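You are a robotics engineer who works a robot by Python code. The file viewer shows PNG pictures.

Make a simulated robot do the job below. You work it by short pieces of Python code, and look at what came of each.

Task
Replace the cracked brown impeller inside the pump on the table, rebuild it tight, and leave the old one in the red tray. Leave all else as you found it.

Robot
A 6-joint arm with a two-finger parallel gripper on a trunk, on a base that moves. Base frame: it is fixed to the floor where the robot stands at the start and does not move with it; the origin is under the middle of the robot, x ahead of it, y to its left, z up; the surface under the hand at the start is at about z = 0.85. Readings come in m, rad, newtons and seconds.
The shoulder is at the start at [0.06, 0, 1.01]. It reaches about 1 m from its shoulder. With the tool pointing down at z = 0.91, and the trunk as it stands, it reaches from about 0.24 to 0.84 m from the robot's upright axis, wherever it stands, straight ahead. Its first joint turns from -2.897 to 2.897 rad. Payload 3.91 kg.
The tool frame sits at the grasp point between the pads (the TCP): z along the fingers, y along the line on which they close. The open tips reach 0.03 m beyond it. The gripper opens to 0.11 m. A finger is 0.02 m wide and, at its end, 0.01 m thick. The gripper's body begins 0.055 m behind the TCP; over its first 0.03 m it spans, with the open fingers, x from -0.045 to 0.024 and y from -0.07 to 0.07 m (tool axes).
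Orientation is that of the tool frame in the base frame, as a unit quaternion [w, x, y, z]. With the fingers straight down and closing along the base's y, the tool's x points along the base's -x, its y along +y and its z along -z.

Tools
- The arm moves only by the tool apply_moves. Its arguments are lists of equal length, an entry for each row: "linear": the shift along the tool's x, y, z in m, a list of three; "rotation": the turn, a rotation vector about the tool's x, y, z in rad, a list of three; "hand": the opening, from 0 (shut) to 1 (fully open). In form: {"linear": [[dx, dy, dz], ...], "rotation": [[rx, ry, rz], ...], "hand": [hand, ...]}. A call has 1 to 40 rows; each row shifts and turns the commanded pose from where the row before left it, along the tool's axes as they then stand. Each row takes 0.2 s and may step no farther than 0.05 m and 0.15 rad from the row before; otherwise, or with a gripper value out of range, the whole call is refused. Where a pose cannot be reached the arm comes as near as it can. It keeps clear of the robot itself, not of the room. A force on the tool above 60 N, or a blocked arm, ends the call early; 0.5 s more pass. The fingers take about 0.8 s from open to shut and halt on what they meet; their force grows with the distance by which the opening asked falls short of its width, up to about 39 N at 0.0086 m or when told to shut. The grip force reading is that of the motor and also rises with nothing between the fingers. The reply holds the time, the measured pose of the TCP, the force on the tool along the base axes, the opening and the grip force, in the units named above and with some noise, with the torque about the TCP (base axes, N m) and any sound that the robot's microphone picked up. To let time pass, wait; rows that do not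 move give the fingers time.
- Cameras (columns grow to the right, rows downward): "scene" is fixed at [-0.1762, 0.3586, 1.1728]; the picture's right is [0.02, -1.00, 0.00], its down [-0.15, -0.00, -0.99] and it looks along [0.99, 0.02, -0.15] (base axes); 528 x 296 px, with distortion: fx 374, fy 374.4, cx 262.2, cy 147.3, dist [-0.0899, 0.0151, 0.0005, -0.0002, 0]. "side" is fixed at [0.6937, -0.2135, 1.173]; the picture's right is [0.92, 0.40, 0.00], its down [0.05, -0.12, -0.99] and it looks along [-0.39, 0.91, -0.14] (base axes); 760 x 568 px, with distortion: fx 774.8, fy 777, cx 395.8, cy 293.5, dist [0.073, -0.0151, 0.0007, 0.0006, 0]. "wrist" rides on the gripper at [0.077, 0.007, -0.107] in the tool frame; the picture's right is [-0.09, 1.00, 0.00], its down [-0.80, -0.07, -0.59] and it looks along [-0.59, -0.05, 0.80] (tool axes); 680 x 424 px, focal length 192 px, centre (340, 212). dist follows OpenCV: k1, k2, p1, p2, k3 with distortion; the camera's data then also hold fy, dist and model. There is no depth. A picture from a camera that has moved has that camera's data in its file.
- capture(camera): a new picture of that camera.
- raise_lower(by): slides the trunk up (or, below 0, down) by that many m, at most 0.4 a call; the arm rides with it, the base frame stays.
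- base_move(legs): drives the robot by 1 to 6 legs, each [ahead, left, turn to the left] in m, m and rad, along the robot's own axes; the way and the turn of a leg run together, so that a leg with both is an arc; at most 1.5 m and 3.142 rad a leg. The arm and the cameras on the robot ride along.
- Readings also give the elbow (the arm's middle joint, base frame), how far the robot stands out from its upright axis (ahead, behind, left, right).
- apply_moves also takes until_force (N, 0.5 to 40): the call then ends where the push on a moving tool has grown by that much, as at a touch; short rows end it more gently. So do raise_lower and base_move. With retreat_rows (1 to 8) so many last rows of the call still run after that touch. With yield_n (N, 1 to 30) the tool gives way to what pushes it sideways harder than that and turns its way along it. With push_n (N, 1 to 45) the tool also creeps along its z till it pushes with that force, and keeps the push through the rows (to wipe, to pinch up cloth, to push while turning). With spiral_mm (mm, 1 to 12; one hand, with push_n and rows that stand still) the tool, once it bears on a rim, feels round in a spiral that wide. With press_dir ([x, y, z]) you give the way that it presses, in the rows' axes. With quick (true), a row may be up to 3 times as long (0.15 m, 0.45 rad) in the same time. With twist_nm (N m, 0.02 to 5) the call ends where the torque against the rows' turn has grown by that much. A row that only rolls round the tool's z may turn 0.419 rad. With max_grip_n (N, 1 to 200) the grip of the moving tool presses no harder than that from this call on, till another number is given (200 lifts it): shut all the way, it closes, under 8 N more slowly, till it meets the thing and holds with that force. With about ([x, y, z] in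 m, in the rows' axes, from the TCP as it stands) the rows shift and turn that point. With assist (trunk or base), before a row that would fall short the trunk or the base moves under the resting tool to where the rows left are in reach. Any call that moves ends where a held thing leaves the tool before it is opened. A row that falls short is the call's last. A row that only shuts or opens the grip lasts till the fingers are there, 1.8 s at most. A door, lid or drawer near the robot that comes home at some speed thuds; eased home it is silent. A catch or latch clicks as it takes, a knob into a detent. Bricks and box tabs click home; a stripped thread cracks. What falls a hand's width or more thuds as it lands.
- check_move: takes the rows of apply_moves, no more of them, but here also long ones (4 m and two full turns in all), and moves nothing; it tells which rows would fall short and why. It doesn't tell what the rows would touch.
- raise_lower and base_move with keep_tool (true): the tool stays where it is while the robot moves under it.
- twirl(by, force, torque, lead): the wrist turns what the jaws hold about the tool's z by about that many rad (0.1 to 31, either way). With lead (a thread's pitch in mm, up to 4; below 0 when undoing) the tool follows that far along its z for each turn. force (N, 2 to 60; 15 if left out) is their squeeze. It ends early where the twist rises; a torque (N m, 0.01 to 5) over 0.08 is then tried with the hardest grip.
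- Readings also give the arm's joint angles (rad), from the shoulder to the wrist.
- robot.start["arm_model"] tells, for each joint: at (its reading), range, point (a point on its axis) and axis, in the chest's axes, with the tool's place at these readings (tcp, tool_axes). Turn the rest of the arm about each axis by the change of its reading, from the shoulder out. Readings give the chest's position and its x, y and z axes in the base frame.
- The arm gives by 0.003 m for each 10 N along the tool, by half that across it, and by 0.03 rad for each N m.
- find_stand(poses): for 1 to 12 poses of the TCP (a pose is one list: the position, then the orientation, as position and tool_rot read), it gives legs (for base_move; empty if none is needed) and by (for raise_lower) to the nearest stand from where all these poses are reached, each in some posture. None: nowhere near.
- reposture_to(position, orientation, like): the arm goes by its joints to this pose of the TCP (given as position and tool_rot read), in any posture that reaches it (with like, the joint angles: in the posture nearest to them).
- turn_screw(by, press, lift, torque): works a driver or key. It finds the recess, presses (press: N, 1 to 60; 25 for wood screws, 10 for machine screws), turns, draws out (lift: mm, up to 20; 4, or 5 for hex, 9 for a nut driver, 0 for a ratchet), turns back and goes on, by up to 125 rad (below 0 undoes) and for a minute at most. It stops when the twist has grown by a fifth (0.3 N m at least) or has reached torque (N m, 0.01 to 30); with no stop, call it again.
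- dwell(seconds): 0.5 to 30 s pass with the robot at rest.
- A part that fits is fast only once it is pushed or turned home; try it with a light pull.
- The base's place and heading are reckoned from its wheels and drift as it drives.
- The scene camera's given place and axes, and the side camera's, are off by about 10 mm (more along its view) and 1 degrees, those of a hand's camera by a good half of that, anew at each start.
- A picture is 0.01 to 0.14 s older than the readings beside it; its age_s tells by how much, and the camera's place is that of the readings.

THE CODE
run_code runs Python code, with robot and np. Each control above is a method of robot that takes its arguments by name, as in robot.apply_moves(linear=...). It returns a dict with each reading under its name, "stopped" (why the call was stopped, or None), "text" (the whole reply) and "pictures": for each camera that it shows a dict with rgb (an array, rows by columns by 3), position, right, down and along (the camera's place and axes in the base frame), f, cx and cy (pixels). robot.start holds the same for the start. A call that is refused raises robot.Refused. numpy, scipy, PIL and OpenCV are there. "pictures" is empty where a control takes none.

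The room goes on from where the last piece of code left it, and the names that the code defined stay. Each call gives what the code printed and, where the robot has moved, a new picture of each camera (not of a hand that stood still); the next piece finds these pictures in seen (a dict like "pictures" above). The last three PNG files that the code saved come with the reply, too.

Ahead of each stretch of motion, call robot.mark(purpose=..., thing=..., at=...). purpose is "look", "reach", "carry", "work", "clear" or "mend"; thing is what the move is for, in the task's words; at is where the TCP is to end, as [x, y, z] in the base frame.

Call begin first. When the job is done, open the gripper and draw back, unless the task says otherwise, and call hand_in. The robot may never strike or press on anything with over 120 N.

Request:
begin()

```text
The code runs in /workdir/runs/start0.
time_s: 0.0
position: [0.4848, 0.2244, 1.168]
tool_rot: [0.0, 0.0, 1.0, 0.0]
ft_force: [0.3, 0.2, -0.8]
wrist_torque: [0.0, -0.02, 0.04]
grip_width: 0.1099
grasp_force: 0.1
joint angles: [-0.623, 0.384, 0.0, 1.197, 0.0, 1.56, 0.623]
elbow: [0.1523, 0.0661, 1.4267]
trunk travel left (down, up): [-0.425, 0.115]
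robot x, y, heading: [-0.0004, 0.0024, 0.005]
stands out: [0.534, 0.28, 0.325, 0.28]
chest position: [0.0006, 0.0002, 1.01]
chest axes: [[1.0, 0.0, -0.0007], [0.0, 1.0, -0.0008], [0.0007, 0.0008, 1.0]]
at 0 s; pictures: scene, wrist, side
```

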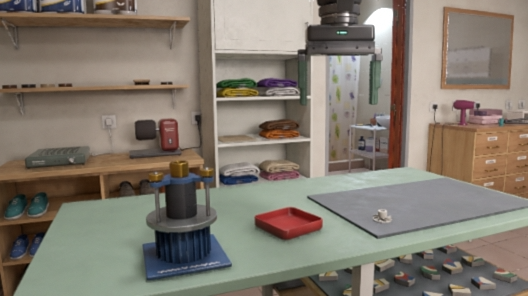

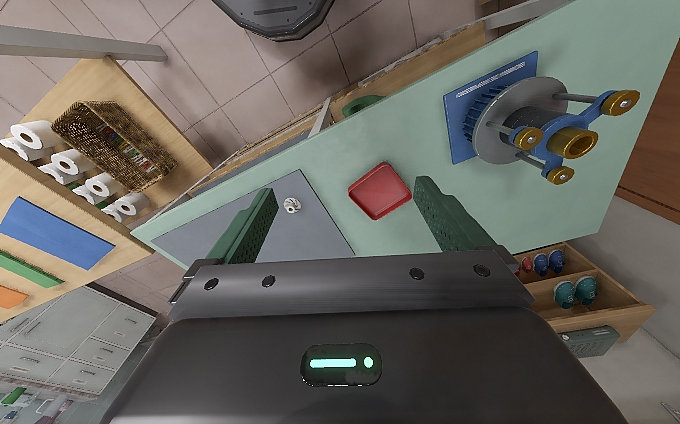

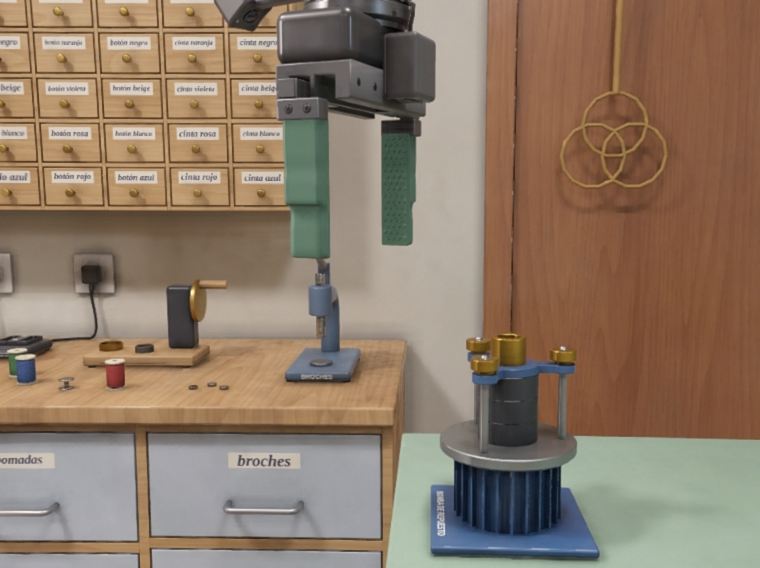

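```python
from PIL import Image
import cv2, json
S=robot.start
print(S.keys())
for k,v in S.items():
    if k not in('pictures',): print(k, v)
for k,p in S['pictures'].items():
    print(k,{a:(b if a!='rgb' else b.shape) for a,b in p.items()})
def crop(p,box,s,name):
    im=Image.fromarray(p['rgb']).crop(box)
    im=im.resize((im.width*s,im.height*s),Image.BICUBIC); im.save(name)
P=S['pictures']
crop(P['side'],(410,310,630,568),4,'a.png')
crop(P['scene'],(120,140,260,290),7,'b.png')
crop(P['wrist'],(430,30,660,210),5,'c.png')
```

```text
dict_keys(['stopped', 'text', 'time_s', 'position', 'tool_rot', 'ft_force', 'wrist_torque', 'grip_width', 'grasp_force', 'joint angles', 'elbow', 'trunk travel left (down, up)', 'robot x, y, heading', 'stands out', 'chest position', 'chest axes', 'pictures', 'arm_model'])
stopped None
text time_s: 0.0
position: [0.4848, 0.2244, 1.168]
tool_rot: [0.0, 0.0, 1.0, 0.0]
ft_force: [0.3, 0.2, -0.8]
wrist_torque: [0.0, -0.02, 0.04]
grip_width: 0.1099
grasp_force: 0.1
joint angles: [-0.623, 0.384, 0.0, 1.197, 0.0, 1.56, 0.623]
elbow: [0.1523, 0.0661, 1.4267]
trunk travel left (down, up): [-0.425, 0.115]
robot x, y, heading: [-0.0004, 0.0024, 0.005]
stands out: [0.534, 0.28, 0.325, 0.28]
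chest position: [0.0006, 0.0002, 1.01]
chest axes: [[1.0, 0.0, -0.0007], [0.0, 1.0, -0.0008], [0.0007, 0.0008, 1.0]]
time_s 0.0
position [0.4848, 0.2244, 1.168]
tool_rot [0.0, 0.0, 1.0, 0.0]
ft_force [0.3, 0.2, -0.8]
wrist_torque [0.0, -0.02, 0.04]
grip_width 0.1099
grasp_force 0.1
joint angles [-0.623, 0.384, 0.0, 1.197, 0.0, 1.56, 0.623]
elbow [0.1523, 0.0661, 1.4267]
trunk travel left (down, up) [-0.425, 0.115]
robot x, y, heading [-0.0004, 0.0024, 0.005]
stands out [0.534, 0.28, 0.325, 0.28]
chest position [0.0006, 0.0002, 1.01]
chest axes [[1.0, 0.0, -0.0007], [0.0, 1.0, -0.0008], [0.0007, 0.0008, 1.0]]
arm_model {'at': [-0.62361, 0.3838, 0.0, 1.1973, 0.0, 1.5605, 0.62361], 'range': [[-2.86234, 2.86234], [-1.46608, 2.05949], [0.0, 0.0], [0.03491, 2.6529], [-2.86234, 2.86234], [-2.00713, 2.00713], [-3.00197, 3.00197]], 'point': [[0.0594, -0.0006, -0.1798], [0.0593, -0.0008, 0.0002], [0.0984, 0.0273, 0.1198], [0.1521, 0.0658, 0.4177], [0.2452, 0.1329, 0.3667], [0.4819, 0.223, 0.3644], [0.482, 0.223, 0.2944]], 'axis': [[0.0007, 0.0008, -1.0], [-0.584, 0.8117, 0.0002], [0.0, 0.0, 0.0], [-0.584, 0.8117, 0.0002], [0.8117, 0.584, -0.0093], [-0.584, 0.8117, 0.0002], [0.0008, 0.0008, -1.0]], 'slides': [False, False, False, False, False, False, False], 'tcp': [0.4821, 0.2231, 0.1594], 'tool_axes': [[-1.0, 0.0, -0.0008], [0.0, 1.0, 0.0008], [0.0008, 0.0008, -1.0]]}
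scene {'position': array([-0.1762,  0.3586,  1.1728]), 'right': array([ 0.0192, -0.9998,  0.    ]), 'down': array([-0.1486, -0.0029, -0.9889]), 'along': array([ 0.9887,  0.019 , -0.1487]), 'f': 374.0, 'cx': 262.2, 'cy': 147.3, 'fy': 374.4, 'dist': array([-0.0899,  0.0151,  0.0005, -0.0002,  0.    ]), 'model': 'radial', 'age_s': 0.097, 'rgb': (296, 528, 3)}
wrist {'position': array([0.406 , 0.2307, 1.2755]), 'right': array([ 0.089,  0.996, -0.001]), 'down': array([ 0.8001, -0.0709,  0.5956]), 'along': array([ 0.5932, -0.0538, -0.8033]), 'f': 192.3, 'cx': 340.0, 'cy': 212.0, 'age_s': 0.1, 'rgb': (424, 680, 3)}
side {'position': array([ 0.6937, -0.2135,  1.173 ]), 'right': array([0.9174, 0.3979, 0.    ]), 'down': array([ 0.0539, -0.1244, -0.9908]), 'along': array([-0.3942,  0.909 , -0.1356]), 'f': 774.8, 'cx': 395.8, 'cy': 293.5, 'fy': 777.0, 'dist': array([ 0.073 , -0.0151,  0.0007,  0.0006,  0.    ]), 'model': 'radial', 'age_s': 0.122, 'rgb': (568, 760, 3)}
at 0 s; pictures: a.png, b.png, c.png
```

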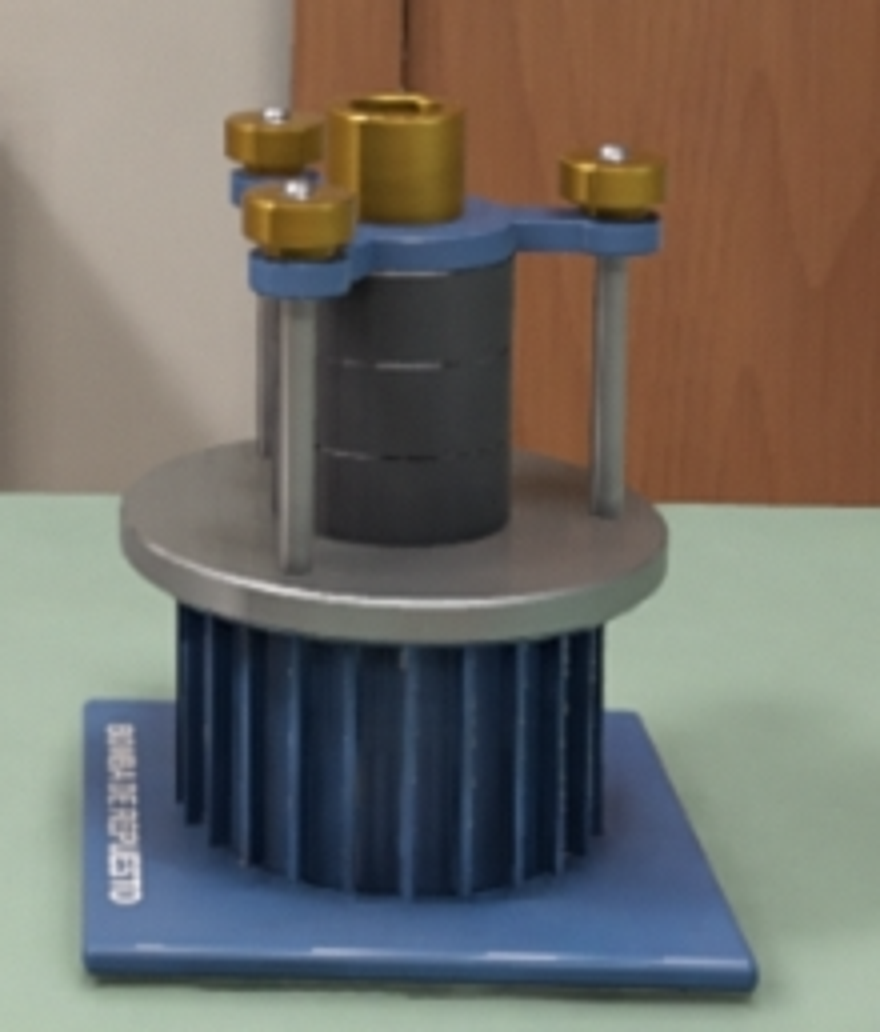

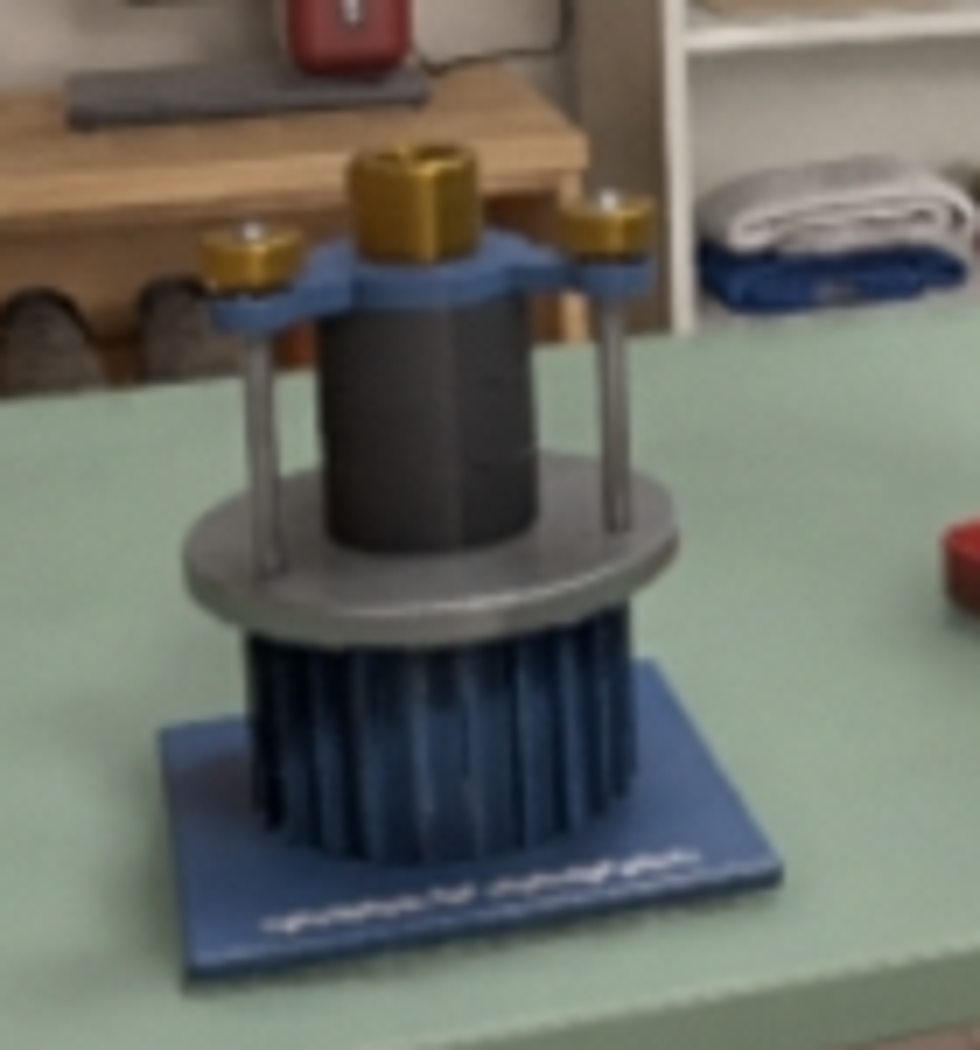

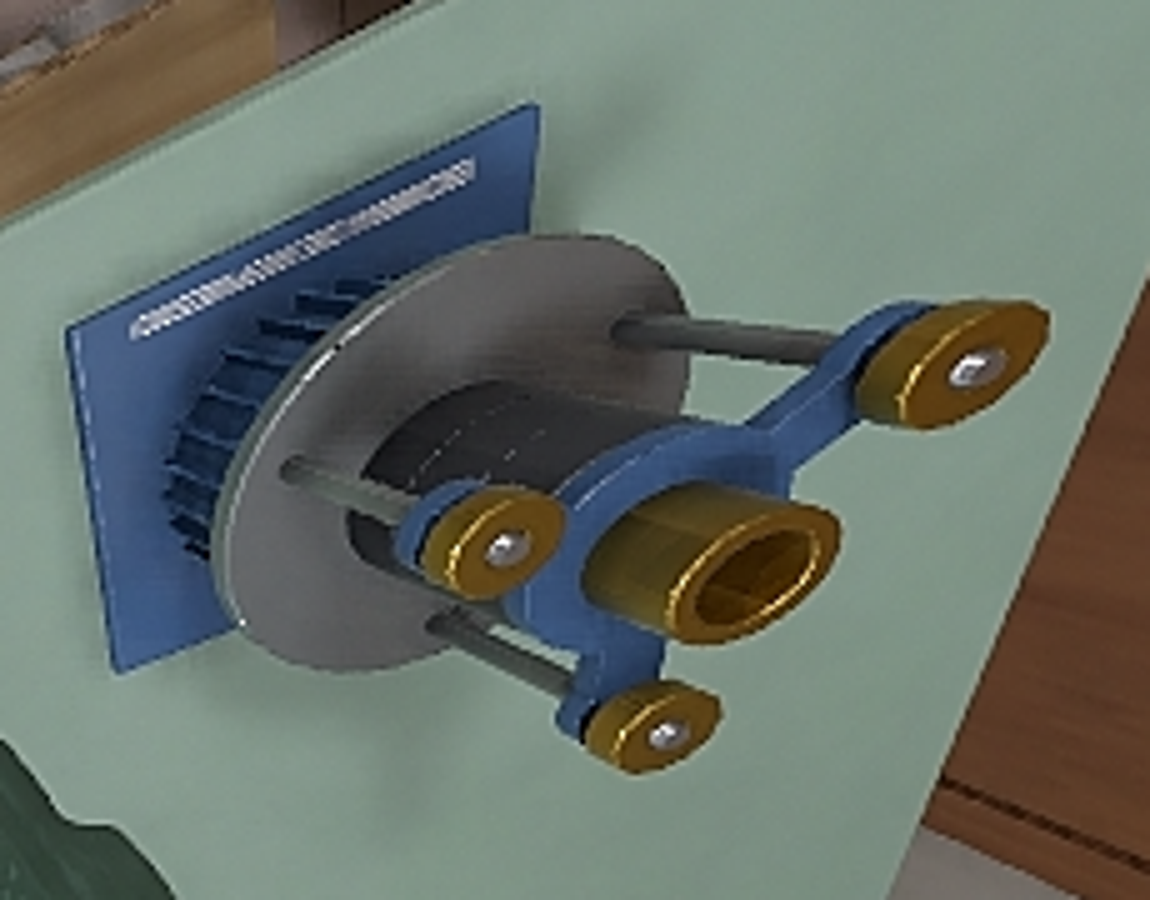

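```python
def cap(cam,n=1):
    ims=[];p=None
    for i in range(n):
        r=robot.capture(camera=cam); p=r['pictures'][cam]; ims.append(p['rgb'].astype(float))
    p=dict(p); p['rgb']=np.clip(np.mean(ims,0),0,255).round().astype(np.uint8); return p
def Kd(p):
    K=np.array([[p['f'],0,p['cx']],[0,p.get('fy',p['f']),p['cy']],[0,0,1.]]); return K,np.array(p.get('dist',np.zeros(5)),float)
def Rc(p): return np.array([p['right'],p['down'],p['along']],float)
def ray(p,u,v):
    K,d=Kd(p); x=cv2.undistortPoints(np.array([[[u,v]]],float),K,d)[0,0]
    r=Rc(p).T@np.array([x[0],x[1],1]); return np.array(p['position'],float),r/np.linalg.norm(r)
def onz(p,u,v,z):
    o,r=ray(p,u,v); return o+r*(z-o[2])/r[2]
def proj(p,X):
    X=np.atleast_2d(np.array(X,float)); K,d=Kd(p); c=(X-p['position'])@Rc(p).T
    return cv2.projectPoints(c,np.zeros(3),np.zeros(3),K,d)[0][:,0]
def tri(obs):
    A=np.zeros((3,3));b=np.zeros(3);rs=[]
    for p,u,v in obs:
        o,r=ray(p,u,v); M=np.eye(3)-np.outer(r,r); A+=M;b+=M@o; rs.append((o,M))
    X=np.linalg.solve(A,b); return X,[round(float(np.linalg.norm(M@(X-o))),4) for o,M in rs]
P0={c:cap(c,6) for c in('scene','side','wrist')}
crop(P0['scene'],(240,165,528,260),4,'a.png')
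crop(P0['wrist'],(250,150,430,240),6,'b.png')
crop(P0['side'],(455,322,590,402),8,'c.png')
print(P0['wrist']['position'],P0['wrist']['along'])
```

```text
[0.406  0.2307 1.2755] [ 0.5932 -0.0538 -0.8033]
at 0 s; pictures: a.png, b.png, c.png
```

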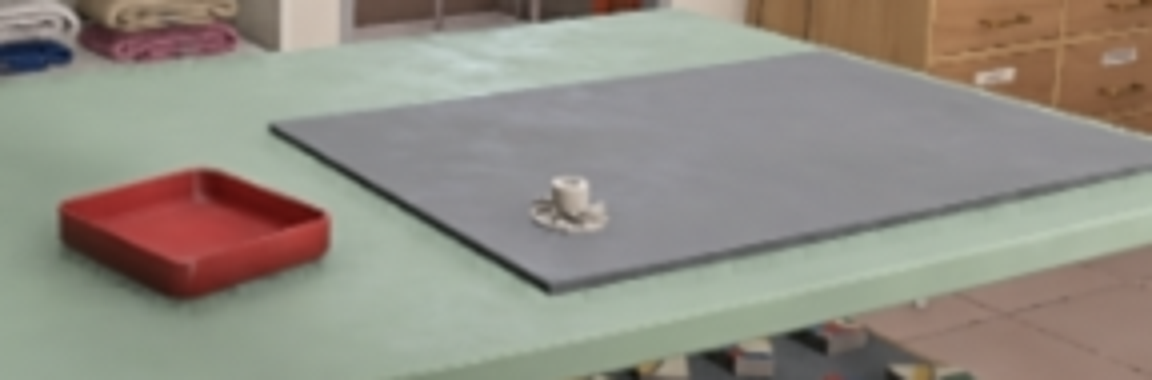

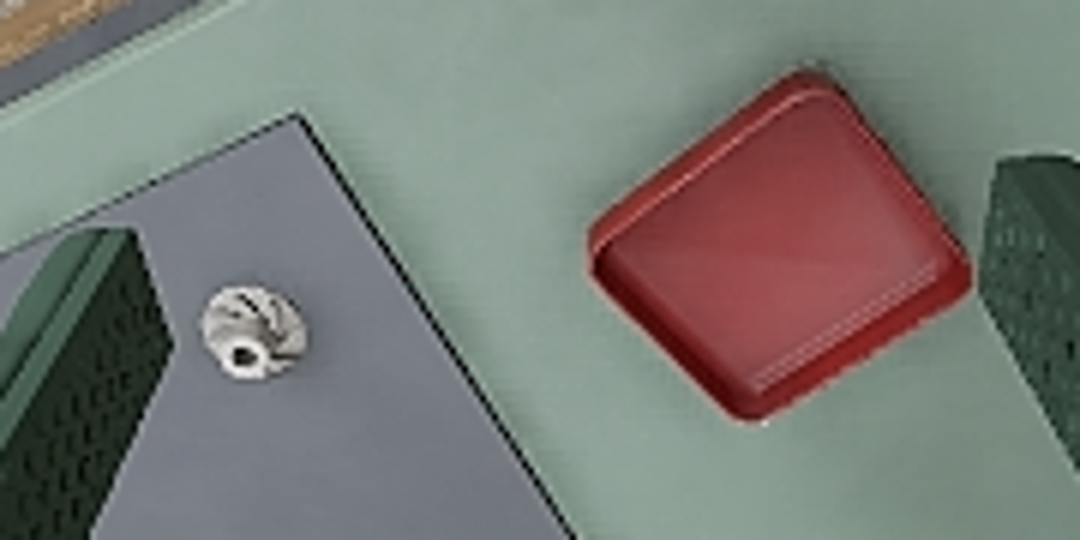

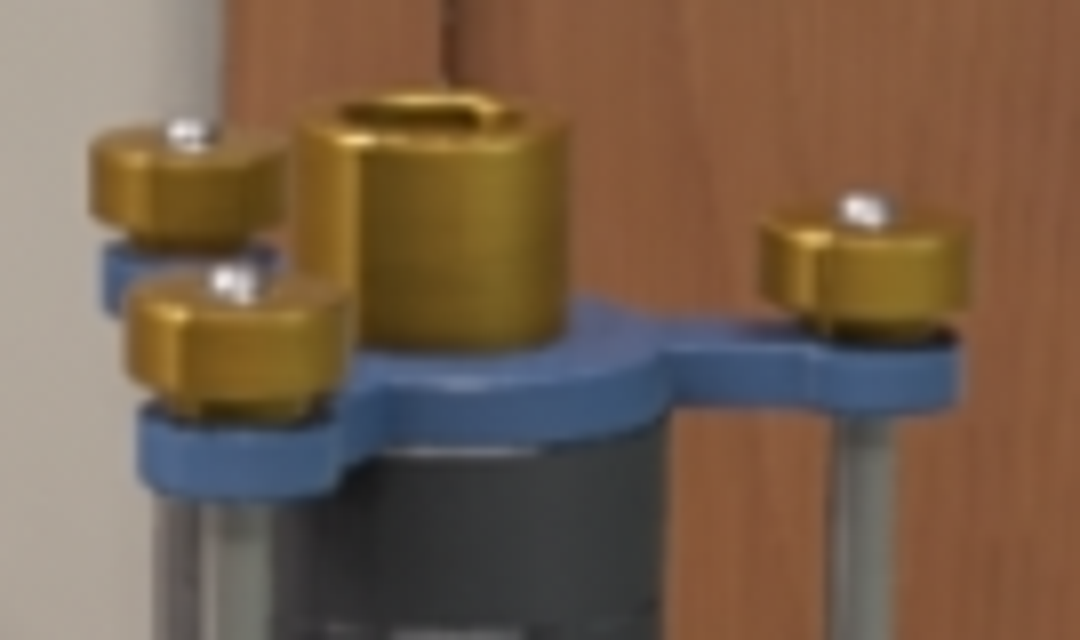

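```python
sc,sd,wr=P0['scene'],P0['side'],P0['wrist']
obs={'A':[(sd,484.4,357.4),(sc,206.9,168.3),(wr,531.4,139.4)],
'B':[(sd,478.75,338.5),(sc,155.9,173.1),(wr,625.2,103.8)],
'C':[(sd,563.1,348.25),(wr,563.6,177)],
'port':[(sd,455+432/8,322+118/8),(sc,120+415/7,140+158/7),(wr,430+755/5,30+573/5)],
'b1':[(sd,410+88/4,310+955/4),(sc,120+782/7,140+868/7),(wr,430+68/5,30+330/5)],
'b2':[(sd,410+86/4,310+703/4),(sc,120+187/7,140+968/7),(wr,430+538/5,30+104/5)],
'b3':[(sd,410+755/4,310+965/4),(sc,120+655/7,140+660/7),(wr,430+117/5,30+672/5)],
'imp':[(sc,240+570/4,165+181/4),(wr,250+244/6,150+356/6)],
'matc':[(sc,240+550/4,165+288/4),(wr,250+297/6,150+114/6)],
}
for k,o in obs.items():
    X,e=tri(o); print(k,X.round(4),e)
    if len(o)==3:
        print('    ',[tri([o[i],o[j]])[0].round(4) for i,j in((0,1),(0,2),(1,2))])
for u,v in[(810,85),(968,275),(755,420),(592,255)]: print(onz(wr,250+u/6,150+v/6,0.87).round(3))
for u,v in[(200,170),(330,212),(185,265),(60,205)]: print(onz(sc,240+u/4,165+v/4,0.87).round(3))
for u,v in[(308,196),(378,237),(446,178)]: print('mat',onz(sc,u,v,0.853).round(3))
```

```text
A [0.4942 0.4679 1.0248] [0.0097, 0.0095, 0.0049]
     [array([0.4894, 0.4702, 1.0249]), array([0.4942, 0.4633, 1.0215]), array([0.4988, 0.47  , 1.028 ])]
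B [0.4616 0.5548 1.0235] [0.0092, 0.0078, 0.0052]
     [array([0.4567, 0.5556, 1.0237]), array([0.462 , 0.5498, 1.0214]), array([0.4669, 0.5577, 1.0259])]
C [0.5518 0.5328 1.0227] [0.0063, 0.0063]
port [0.5022 0.5219 1.0346] [0.0091, 0.0081, 0.0049]
     [array([0.4976, 0.5234, 1.0347]), array([0.5023, 0.517 , 1.0322]), array([0.5072, 0.5244, 1.0372])]
b1 [0.4611 0.4214 0.8539] [0.0094, 0.0086, 0.0023]
     [array([0.4589, 0.422 , 0.854 ]), array([0.4598, 0.4206, 0.8482]), array([0.4635, 0.4234, 0.8583])]
b2 [0.4069 0.5639 0.852 ] [0.0093, 0.007, 0.0038]
     [array([0.4037, 0.5633, 0.8523]), array([0.4057, 0.5642, 0.8473]), array([0.4107, 0.5665, 0.8546])]
b3 [0.6002 0.475  0.8558] [0.0093, 0.0086, 0.0035]
     [array([0.5976, 0.4764, 0.8555]), array([0.5996, 0.472 , 0.8524]), array([0.6034, 0.477 , 0.8591])]
imp [0.6667 0.0894 0.8976] [0.0023, 0.0023]
matc [0.5791 0.1246 0.8666] [0.0021, 0.0021]
[0.583 0.315 0.87 ]
[0.671 0.383 0.87 ]
[0.741 0.298 0.87 ]
[0.648 0.23  0.87 ]
[0.773 0.304 0.87 ]
[0.691 0.229 0.87 ]
[0.603 0.321 0.87 ]
[0.702 0.393 0.87 ]
mat [0.943 0.239 0.853]
mat [0.612 0.115 0.853]
mat [ 1.186 -0.31   0.853]
at 0 s; pictures: none, as the robot has not moved
```

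```python
from scipy.spatial.transform import Rotation as Rot
def q2R(q): return Rot.from_quat([q[1],q[2],q[3],q[0]]).as_matrix()
R0=q2R([0,0,1,0])
def Ryaw(psi): return Rot.from_euler('z',psi).as_matrix()@R0
def yaw_of(R): return float(np.arctan2(-R[0,1],R[1,1]))
ST={'r':S,'hand':1.0}
LOG=[]
def upd(r,show=True):
    ST['r']=r; LOG.append({k:v for k,v in r.items() if k!='pictures'})
    if show:
        R=q2R(r['tool_rot'])
        print('t',r['time_s'],'pos',r['position'],'yaw %.3f'%yaw_of(R),'zaxis',R[:,2].round(4),'F',r['ft_force'],'T',r['wrist_torque'],'w',r['grip_width'],'g',r['grasp_force'],'j7',r['joint angles'][-1],'stop:',r['stopped'])
        extra=[l for l in r['text'].split('\n') if not l.startswith(('time_s','position','tool_rot','ft_force','wrist_torque','grip_width','grasp_force','joint angles','elbow','trunk travel','robot x','stands out','chest'))]
        if extra: print('   ',' | '.join(extra))
    return r
def cur():
    r=ST['r']; return np.array(r['position'],float),q2R(r['tool_rot'])
def plan(wps,psi=None,hand=None,vmax=0.04,blend=0.03,hspan=(0,1),rspan=(0,1),nmin=1,ease=True,start=None,Rt=None):
    """rows along a rounded polyline from the present pose"""
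    p0,Ra=cur() if start is None else start
    pts=[p0]+[np.array(w,float) for w in wps]
    dense=[pts[0]]
    for i in range(1,len(pts)-1):
        a,b,c=pts[i-1],pts[i],pts[i+1]
        la,lc=np.linalg.norm(b-a),np.linalg.norm(c-b)
        bl=blend[i-1] if hasattr(blend,'__len__') else blend
        s=b+(a-b)/max(la,1e-9)*min(bl,la/2 if i>1 else la*0.9); e=b+(c-b)/max(lc,1e-9)*min(bl,lc/2 if i<len(pts)-2 else lc*0.9)
        for t in np.linspace(0,1,12): dense.append((1-t)**2*s+2*t*(1-t)*b+t*t*e)
    dense.append(pts[-1]); dense=np.array(dense)
    L=np.r_[0,np.cumsum(np.linalg.norm(np.diff(dense,axis=0),axis=1))]
    Rb=Rt if Rt is not None else (Ra if psi is None else Ryaw(psi))
    rv=Rot.from_matrix(Ra.T@Rb).as_rotvec(); ang=np.linalg.norm(rv)
    n=max(nmin,int(np.ceil(L[-1]/vmax)),1)
    while True:
        w=np.ones(n)
        if ease and n>=4:
            w=np.minimum(1,np.minimum((np.arange(n)+0.8)/2.5,(n-np.arange(n)-0.4)/3.0))
        s=np.r_[0,np.cumsum(w)]/w.sum()
        fr=np.clip((s-rspan[0])/(rspan[1]-rspan[0]),0,1)
        if np.diff(s).max()*L[-1]<=vmax+1e-9 and np.diff(fr).max()*ang<=0.145: break
        n+=1
    X=np.stack([np.interp(s*L[-1],L,dense[:,k]) for k in range(3)],1)
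    Rs=[Ra@Rot.from_rotvec(rv*f).as_matrix() for f in fr]
    h0=ST['hand']; h1=h0 if hand is None else hand
    fh=np.clip((s-hspan[0])/(hspan[1]-hspan[0]),0,1)
    lin=[(Rs[i].T@(X[i+1]-X[i])).tolist() for i in range(n)]
    rot=[Rot.from_matrix(Rs[i].T@Rs[i+1]).as_rotvec().tolist() for i in range(n)]
    hs=[float(h0+(h1-h0)*fh[i+1]) for i in range(n)]
    return dict(linear=lin,rotation=rot,hand=hs)
def run(rows,**kw):
    r=robot.apply_moves(**rows,**kw); ST['hand']=rows['hand'][-1]; return upd(r)
def go(wps,psi=None,hand=None,kw={},**k):
    return run(plan(wps,psi,hand,**k),**kw)
def still(n=2,hand=None,**kw):
    h=ST['hand'] if hand is None else hand
    return run(dict(linear=[[0,0,0]]*n,rotation=[[0,0,0]]*n,hand=[h]*n),**kw)
VIEWS=[dict(P0,pos=np.array(S['position']),R=q2R(S['tool_rot']),w=S['grip_width'])]
def snap(n=4,cams=('scene','side','wrist')):
    v={c:cap(c,n) for c in cams}; v['pos'],v['R']=cur(); v['w']=ST['r']['grip_width']; VIEWS.append(v); print('view',len(VIEWS)-1); return v
print(robot.capture(camera='side').keys())
rows=plan([[0.494,0.44,1.13],[0.494,0.467,1.09]],0.25,0.42)
print(len(rows['hand']),robot.check_move(**rows)['text'])
robot.mark(purpose='reach',thing='first thumb nut of the pump',at=[0.494,0.467,1.09])
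r=run(rows); print(r['pictures'].keys())
v=snap()
crop(v['side'],(400,200,640,420),4,'a.png'); crop(v['scene'],(130,90,270,230),6,'b.png'); crop(v['wrist'],(200,60,520,300),4,'c.png')
```

```text
dict_keys(['stopped', 'text', 'taken', 'pictures'])
9 every row is in reach
t 3.5 pos [0.4919, 0.4668, 1.0902] yaw 0.253 zaxis [ 0.0022 -0.0017 -1.    ] F [-0.7, -0.3, 0.1] T [0.03, -0.01, -0.02] w 0.0459 g 0.0 j7 0.675 stop: None
    joints allow a turn about the tool's z of: [2.269, -3.665]
dict_keys([])
view 1
at 4 s; pictures: scene, wrist, side, a.png, b.png, c.png
```

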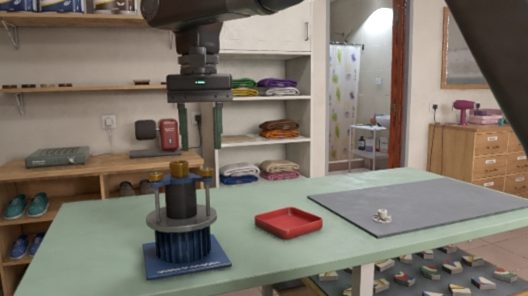

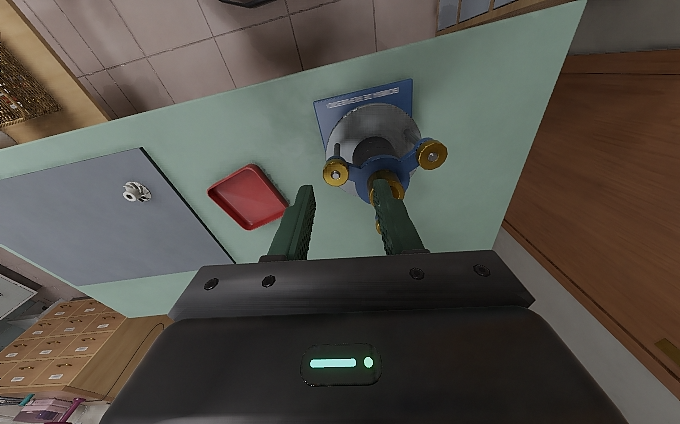

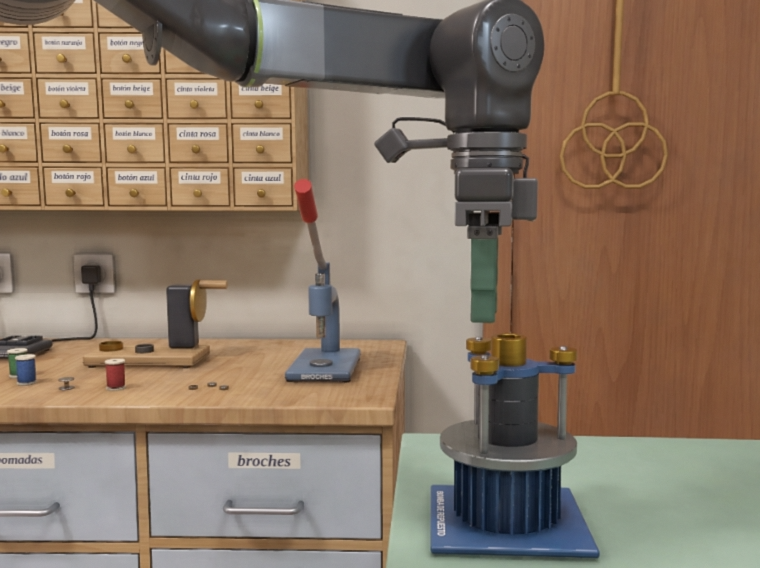

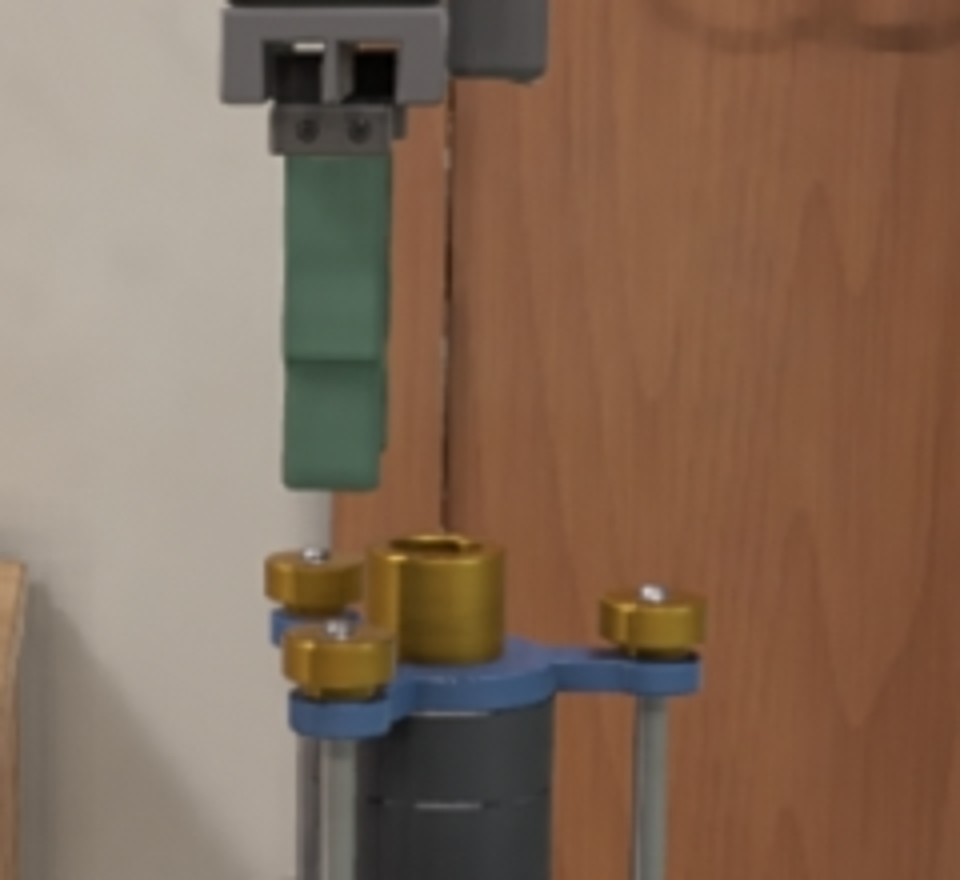

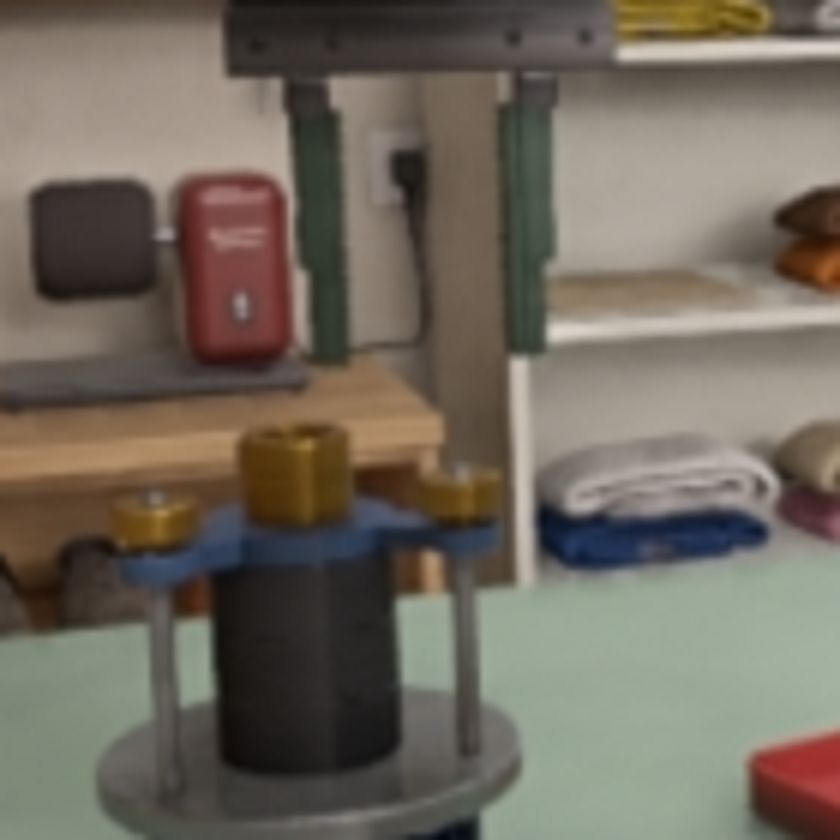

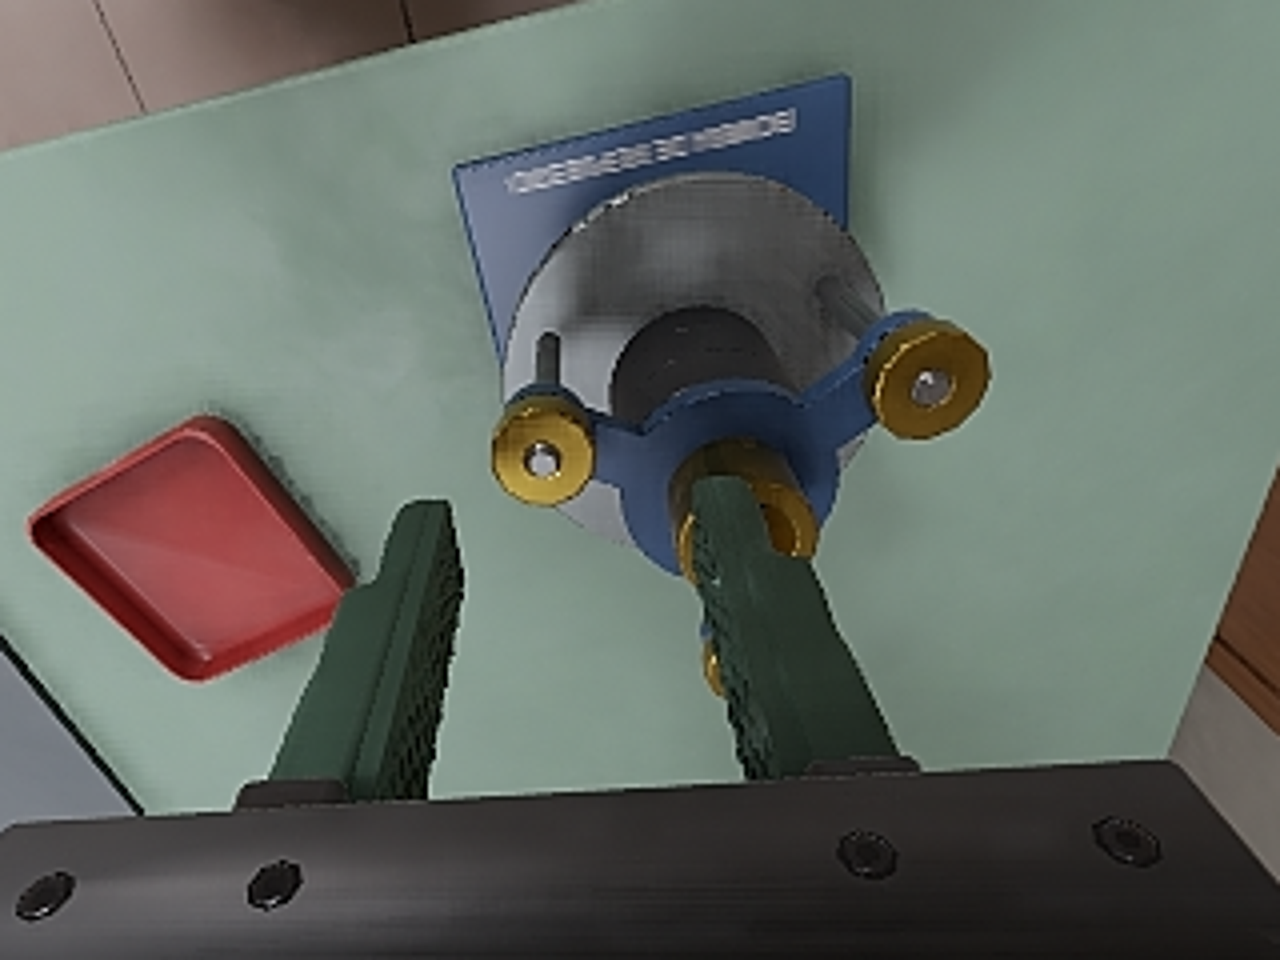

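```python
from PIL import ImageDraw
def zoom(p,box,s,pts=None,grid=10,lines=None,gain=1.0,gamma=1.0):
    a=p['rgb']
    if gain!=1 or gamma!=1: a=np.clip(255*(a/255.)**gamma*gain,0,255).astype(np.uint8)
    im=Image.fromarray(a).crop(box); im=im.resize((im.width*s,im.height*s),Image.BICUBIC); d=ImageDraw.Draw(im)
    if grid:
        for x in range((box[0]//grid+1)*grid,box[2],grid): d.line([((x-box[0])*s,0),((x-box[0])*s,6)],fill='yellow'); d.text(((x-box[0])*s+2,6),str(x),fill='yellow')
        for y in range((box[1]//grid+1)*grid,box[3],grid): d.line([(0,(y-box[1])*s),(6,(y-box[1])*s)],fill='yellow'); d.text((8,(y-box[1])*s-5),str(y),fill='yellow')
    if pts is not None:
        for u,v in pts:
            x,y=(u-box[0])*s,(v-box[1])*s; d.ellipse([x-1.5,y-1.5,x+1.5,y+1.5],fill='red')
    if lines is not None:
        for L in lines: d.line([((u-box[0])*s,(v-box[1])*s) for u,v in L],fill='cyan')
    return im
def sheet(ims,name,horiz=True):
    W=sum(i.width for i in ims) if horiz else max(i.width for i in ims); H=max(i.height for i in ims) if horiz else sum(i.height for i in ims)
    o=Image.new('RGB',(W,H));k=0
    for i in ims: o.paste(i,(k,0) if horiz else (0,k)); k+=i.width if horiz else i.height
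    o.save(name)
def tips(v):
    w=v['w']/2; return np.array([v['pos']+v['R']@np.array([x,s*(w+t),0.03]) for s in(-1,1) for t in(0,0.01) for x in(-0.01,0.01)])
v0,v1=VIEWS[0],VIEWS[1]
sheet([zoom(v0['side'],(275,190,425,275),7,proj(v0['side'],tips(v0))),zoom(v1['side'],(455,280,605,385),7,proj(v1['side'],tips(v1)))],'a.png',False)
sheet([zoom(v0['scene'],(290,70,390,115),10,proj(v0['scene'],tips(v0))),zoom(v1['scene'],(140,125,240,190),10,proj(v1['scene'],tips(v1)))],'b.png',False)
sheet([zoom(v0['wrist'],(240,160,460,230),6,proj(v0['wrist'],tips(v0)),gamma=.7),zoom(v1['wrist'],(285,130,450,235),8,proj(v1['wrist'],tips(v1)),gamma=.7)],'c.png',False)
for v in (v0,v1):
    p=v['wrist']; print(v['R'].T@(p['position']-v['pos']), Rc(p)@v['R'])
```

```text
[ 0.0788  0.0063 -0.1075] [[-0.089   0.996   0.001 ]
 [-0.8001 -0.0709 -0.5956]
 [-0.5932 -0.0538  0.8033]]
[ 0.07723379  0.00590898 -0.10804742] [[-8.95256559e-02  9.95945862e-01  1.28003824e-04]
 [-8.02885580e-01 -7.21377354e-02 -5.91850380e-01]
 [-5.89428307e-01 -5.31490158e-02  8.06043021e-01]]
at 4 s; pictures: a.png, b.png, c.png
```

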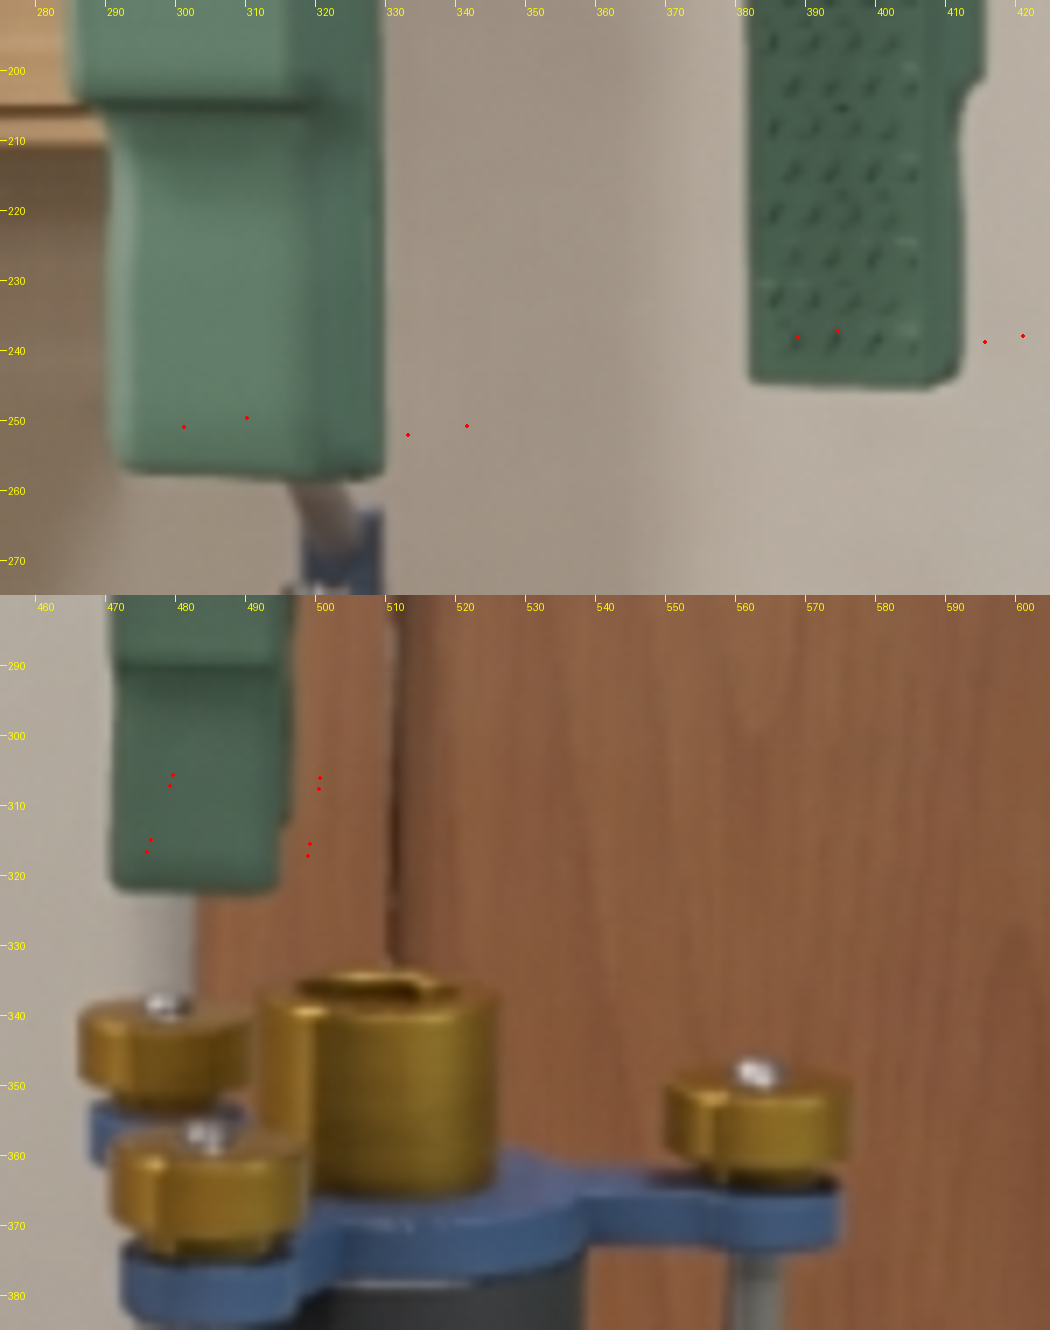

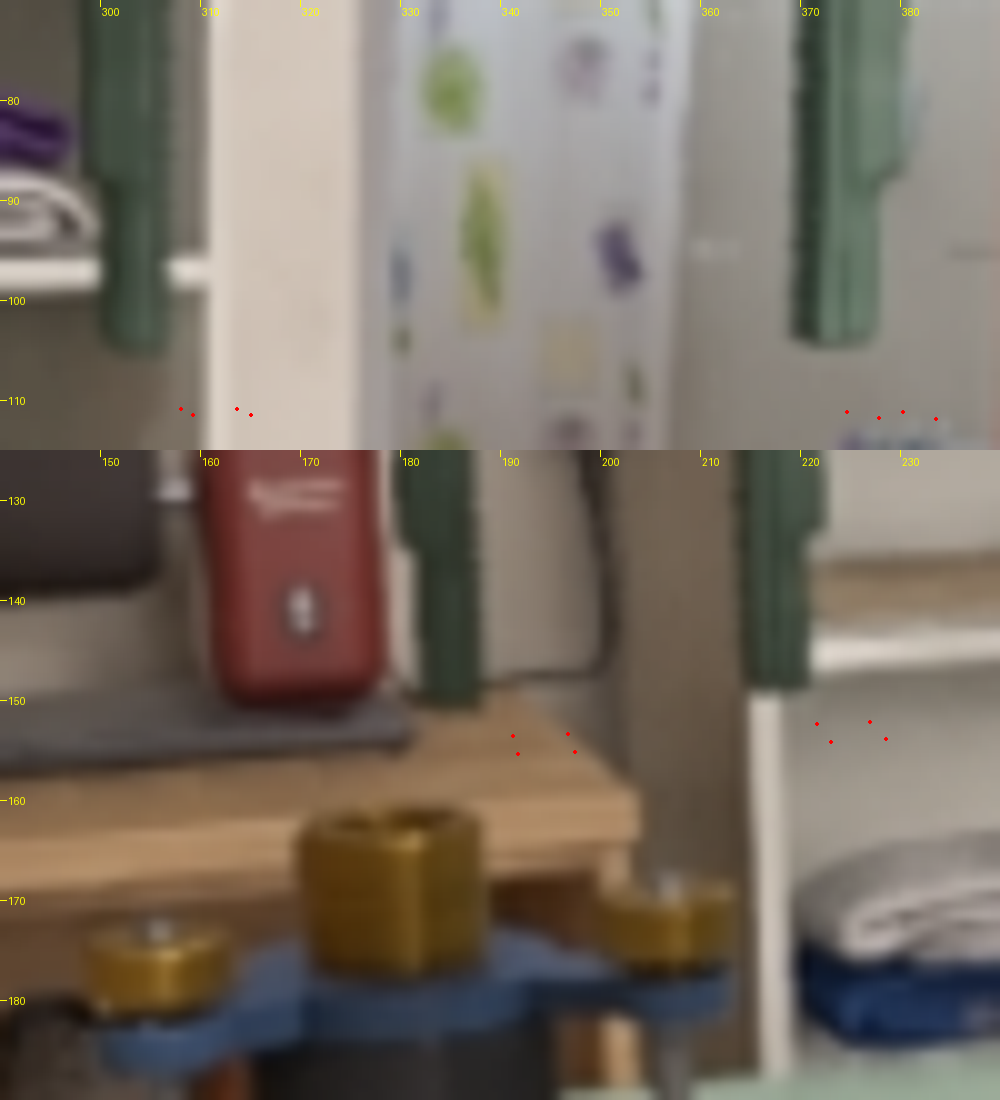

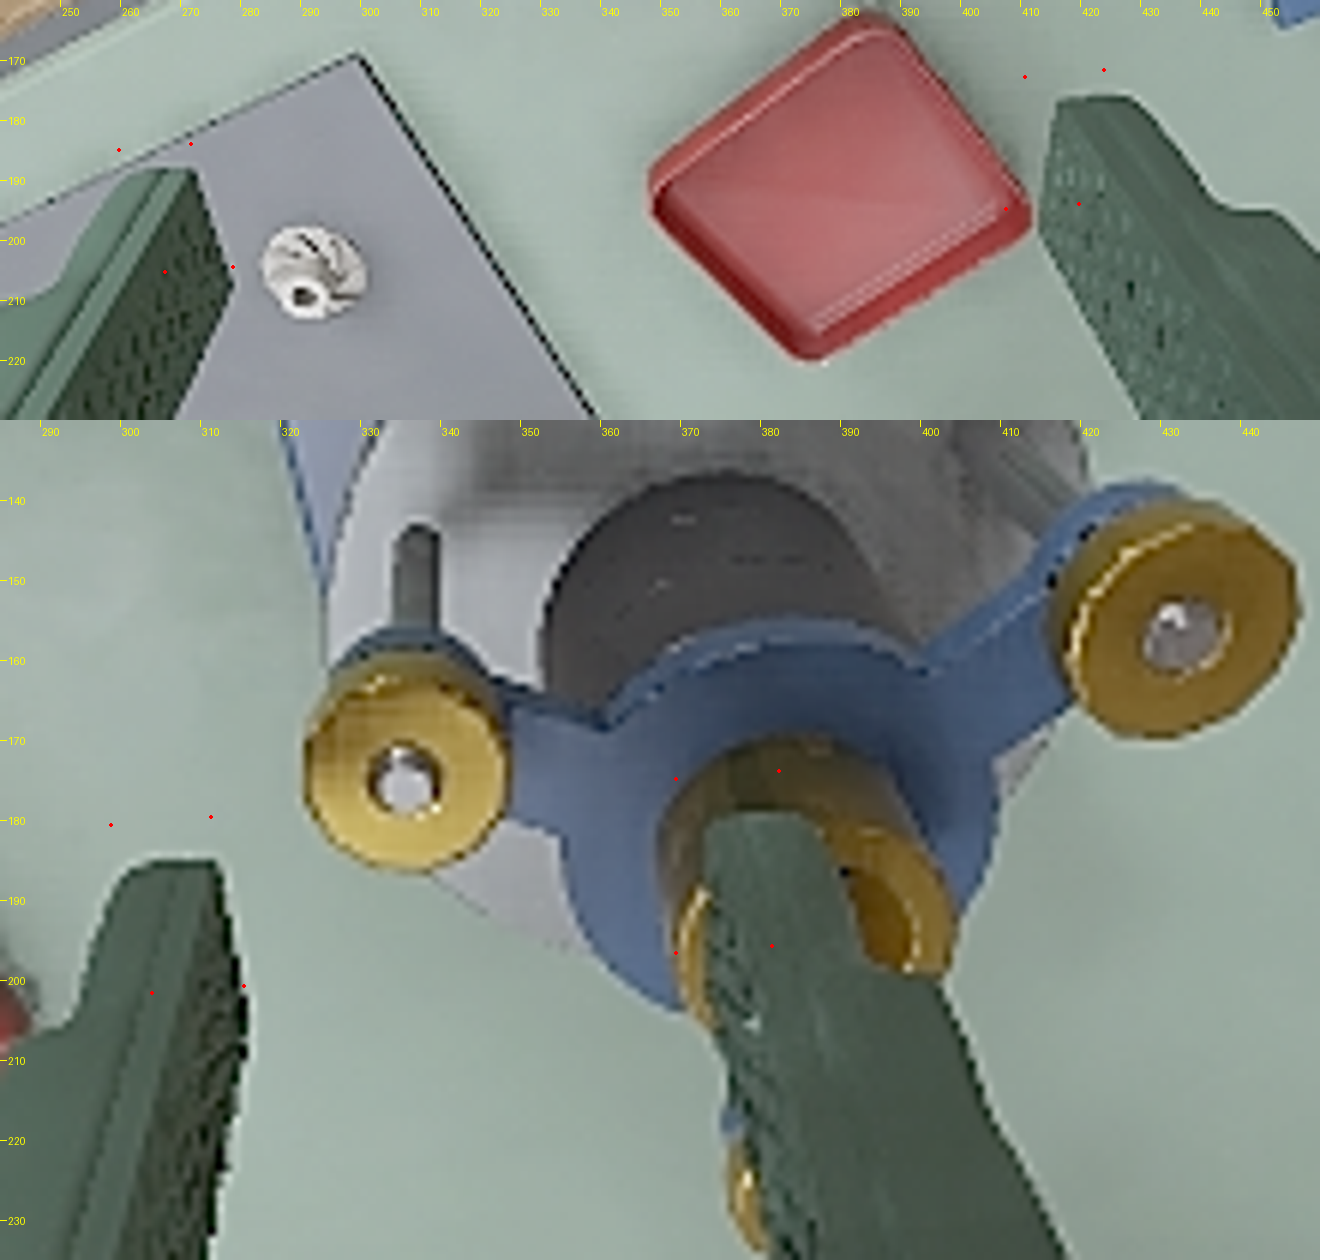

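```python
for i in range(4):
    r=robot.capture(camera='wrist'); p=r['pictures']['wrist']; print(p['position'],p['right'],p['down'],p['along'],p['age_s'])
print(r['text'], r['taken'])
print(seen['wrist']['position'],seen['wrist']['along'])
print(ST['r']['text'])
```

```text
[0.4154 0.4534 1.1981] [-0.1623  0.9867 -0.0022] [0.7941 0.1319 0.5934] [ 0.5858  0.0945 -0.8049] 0.113
[0.4154 0.4534 1.1981] [-0.1623  0.9867 -0.0022] [0.7941 0.1319 0.5934] [ 0.5858  0.0945 -0.8049] 0.113
[0.4154 0.4534 1.1981] [-0.1623  0.9867 -0.0022] [0.7941 0.1319 0.5934] [ 0.5858  0.0945 -0.8049] 0.113
[0.4154 0.4534 1.1981] [-0.1623  0.9867 -0.0022] [0.7941 0.1319 0.5934] [ 0.5858  0.0945 -0.8049] 0.113
taken 
[0.4154 0.4534 1.1981] [ 0.5858  0.0945 -0.8049]
time_s: 3.5
position: [0.4919, 0.4668, 1.0902]
tool_rot: [0.001, -0.126, 0.992, -0.001]
ft_force: [-0.7, -0.3, 0.1]
wrist_torque: [0.03, -0.01, -0.02]
grip_width: 0.0459
grasp_force: 0.0
joint angles: [-0.925, 0.791, 0.0, 0.782, 0.0, 1.569, 0.675]
elbow: [0.223, 0.2176, 1.3483]
joints allow a turn about the tool's z of: [2.269, -3.665]
trunk travel left (down, up): [-0.425, 0.115]
robot x, y, heading: [-0.0004, 0.0024, 0.005]
stands out: [0.542, 0.28, 0.551, 0.28]
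chest position: [0.0017, 0.0024, 1.0094]
chest axes: [[1.0, 0.0, -0.0008], [0.0, 1.0, -0.0016], [0.0008, 0.0016, 1.0]]
at 4 s; pictures: none, as the robot has not moved
```

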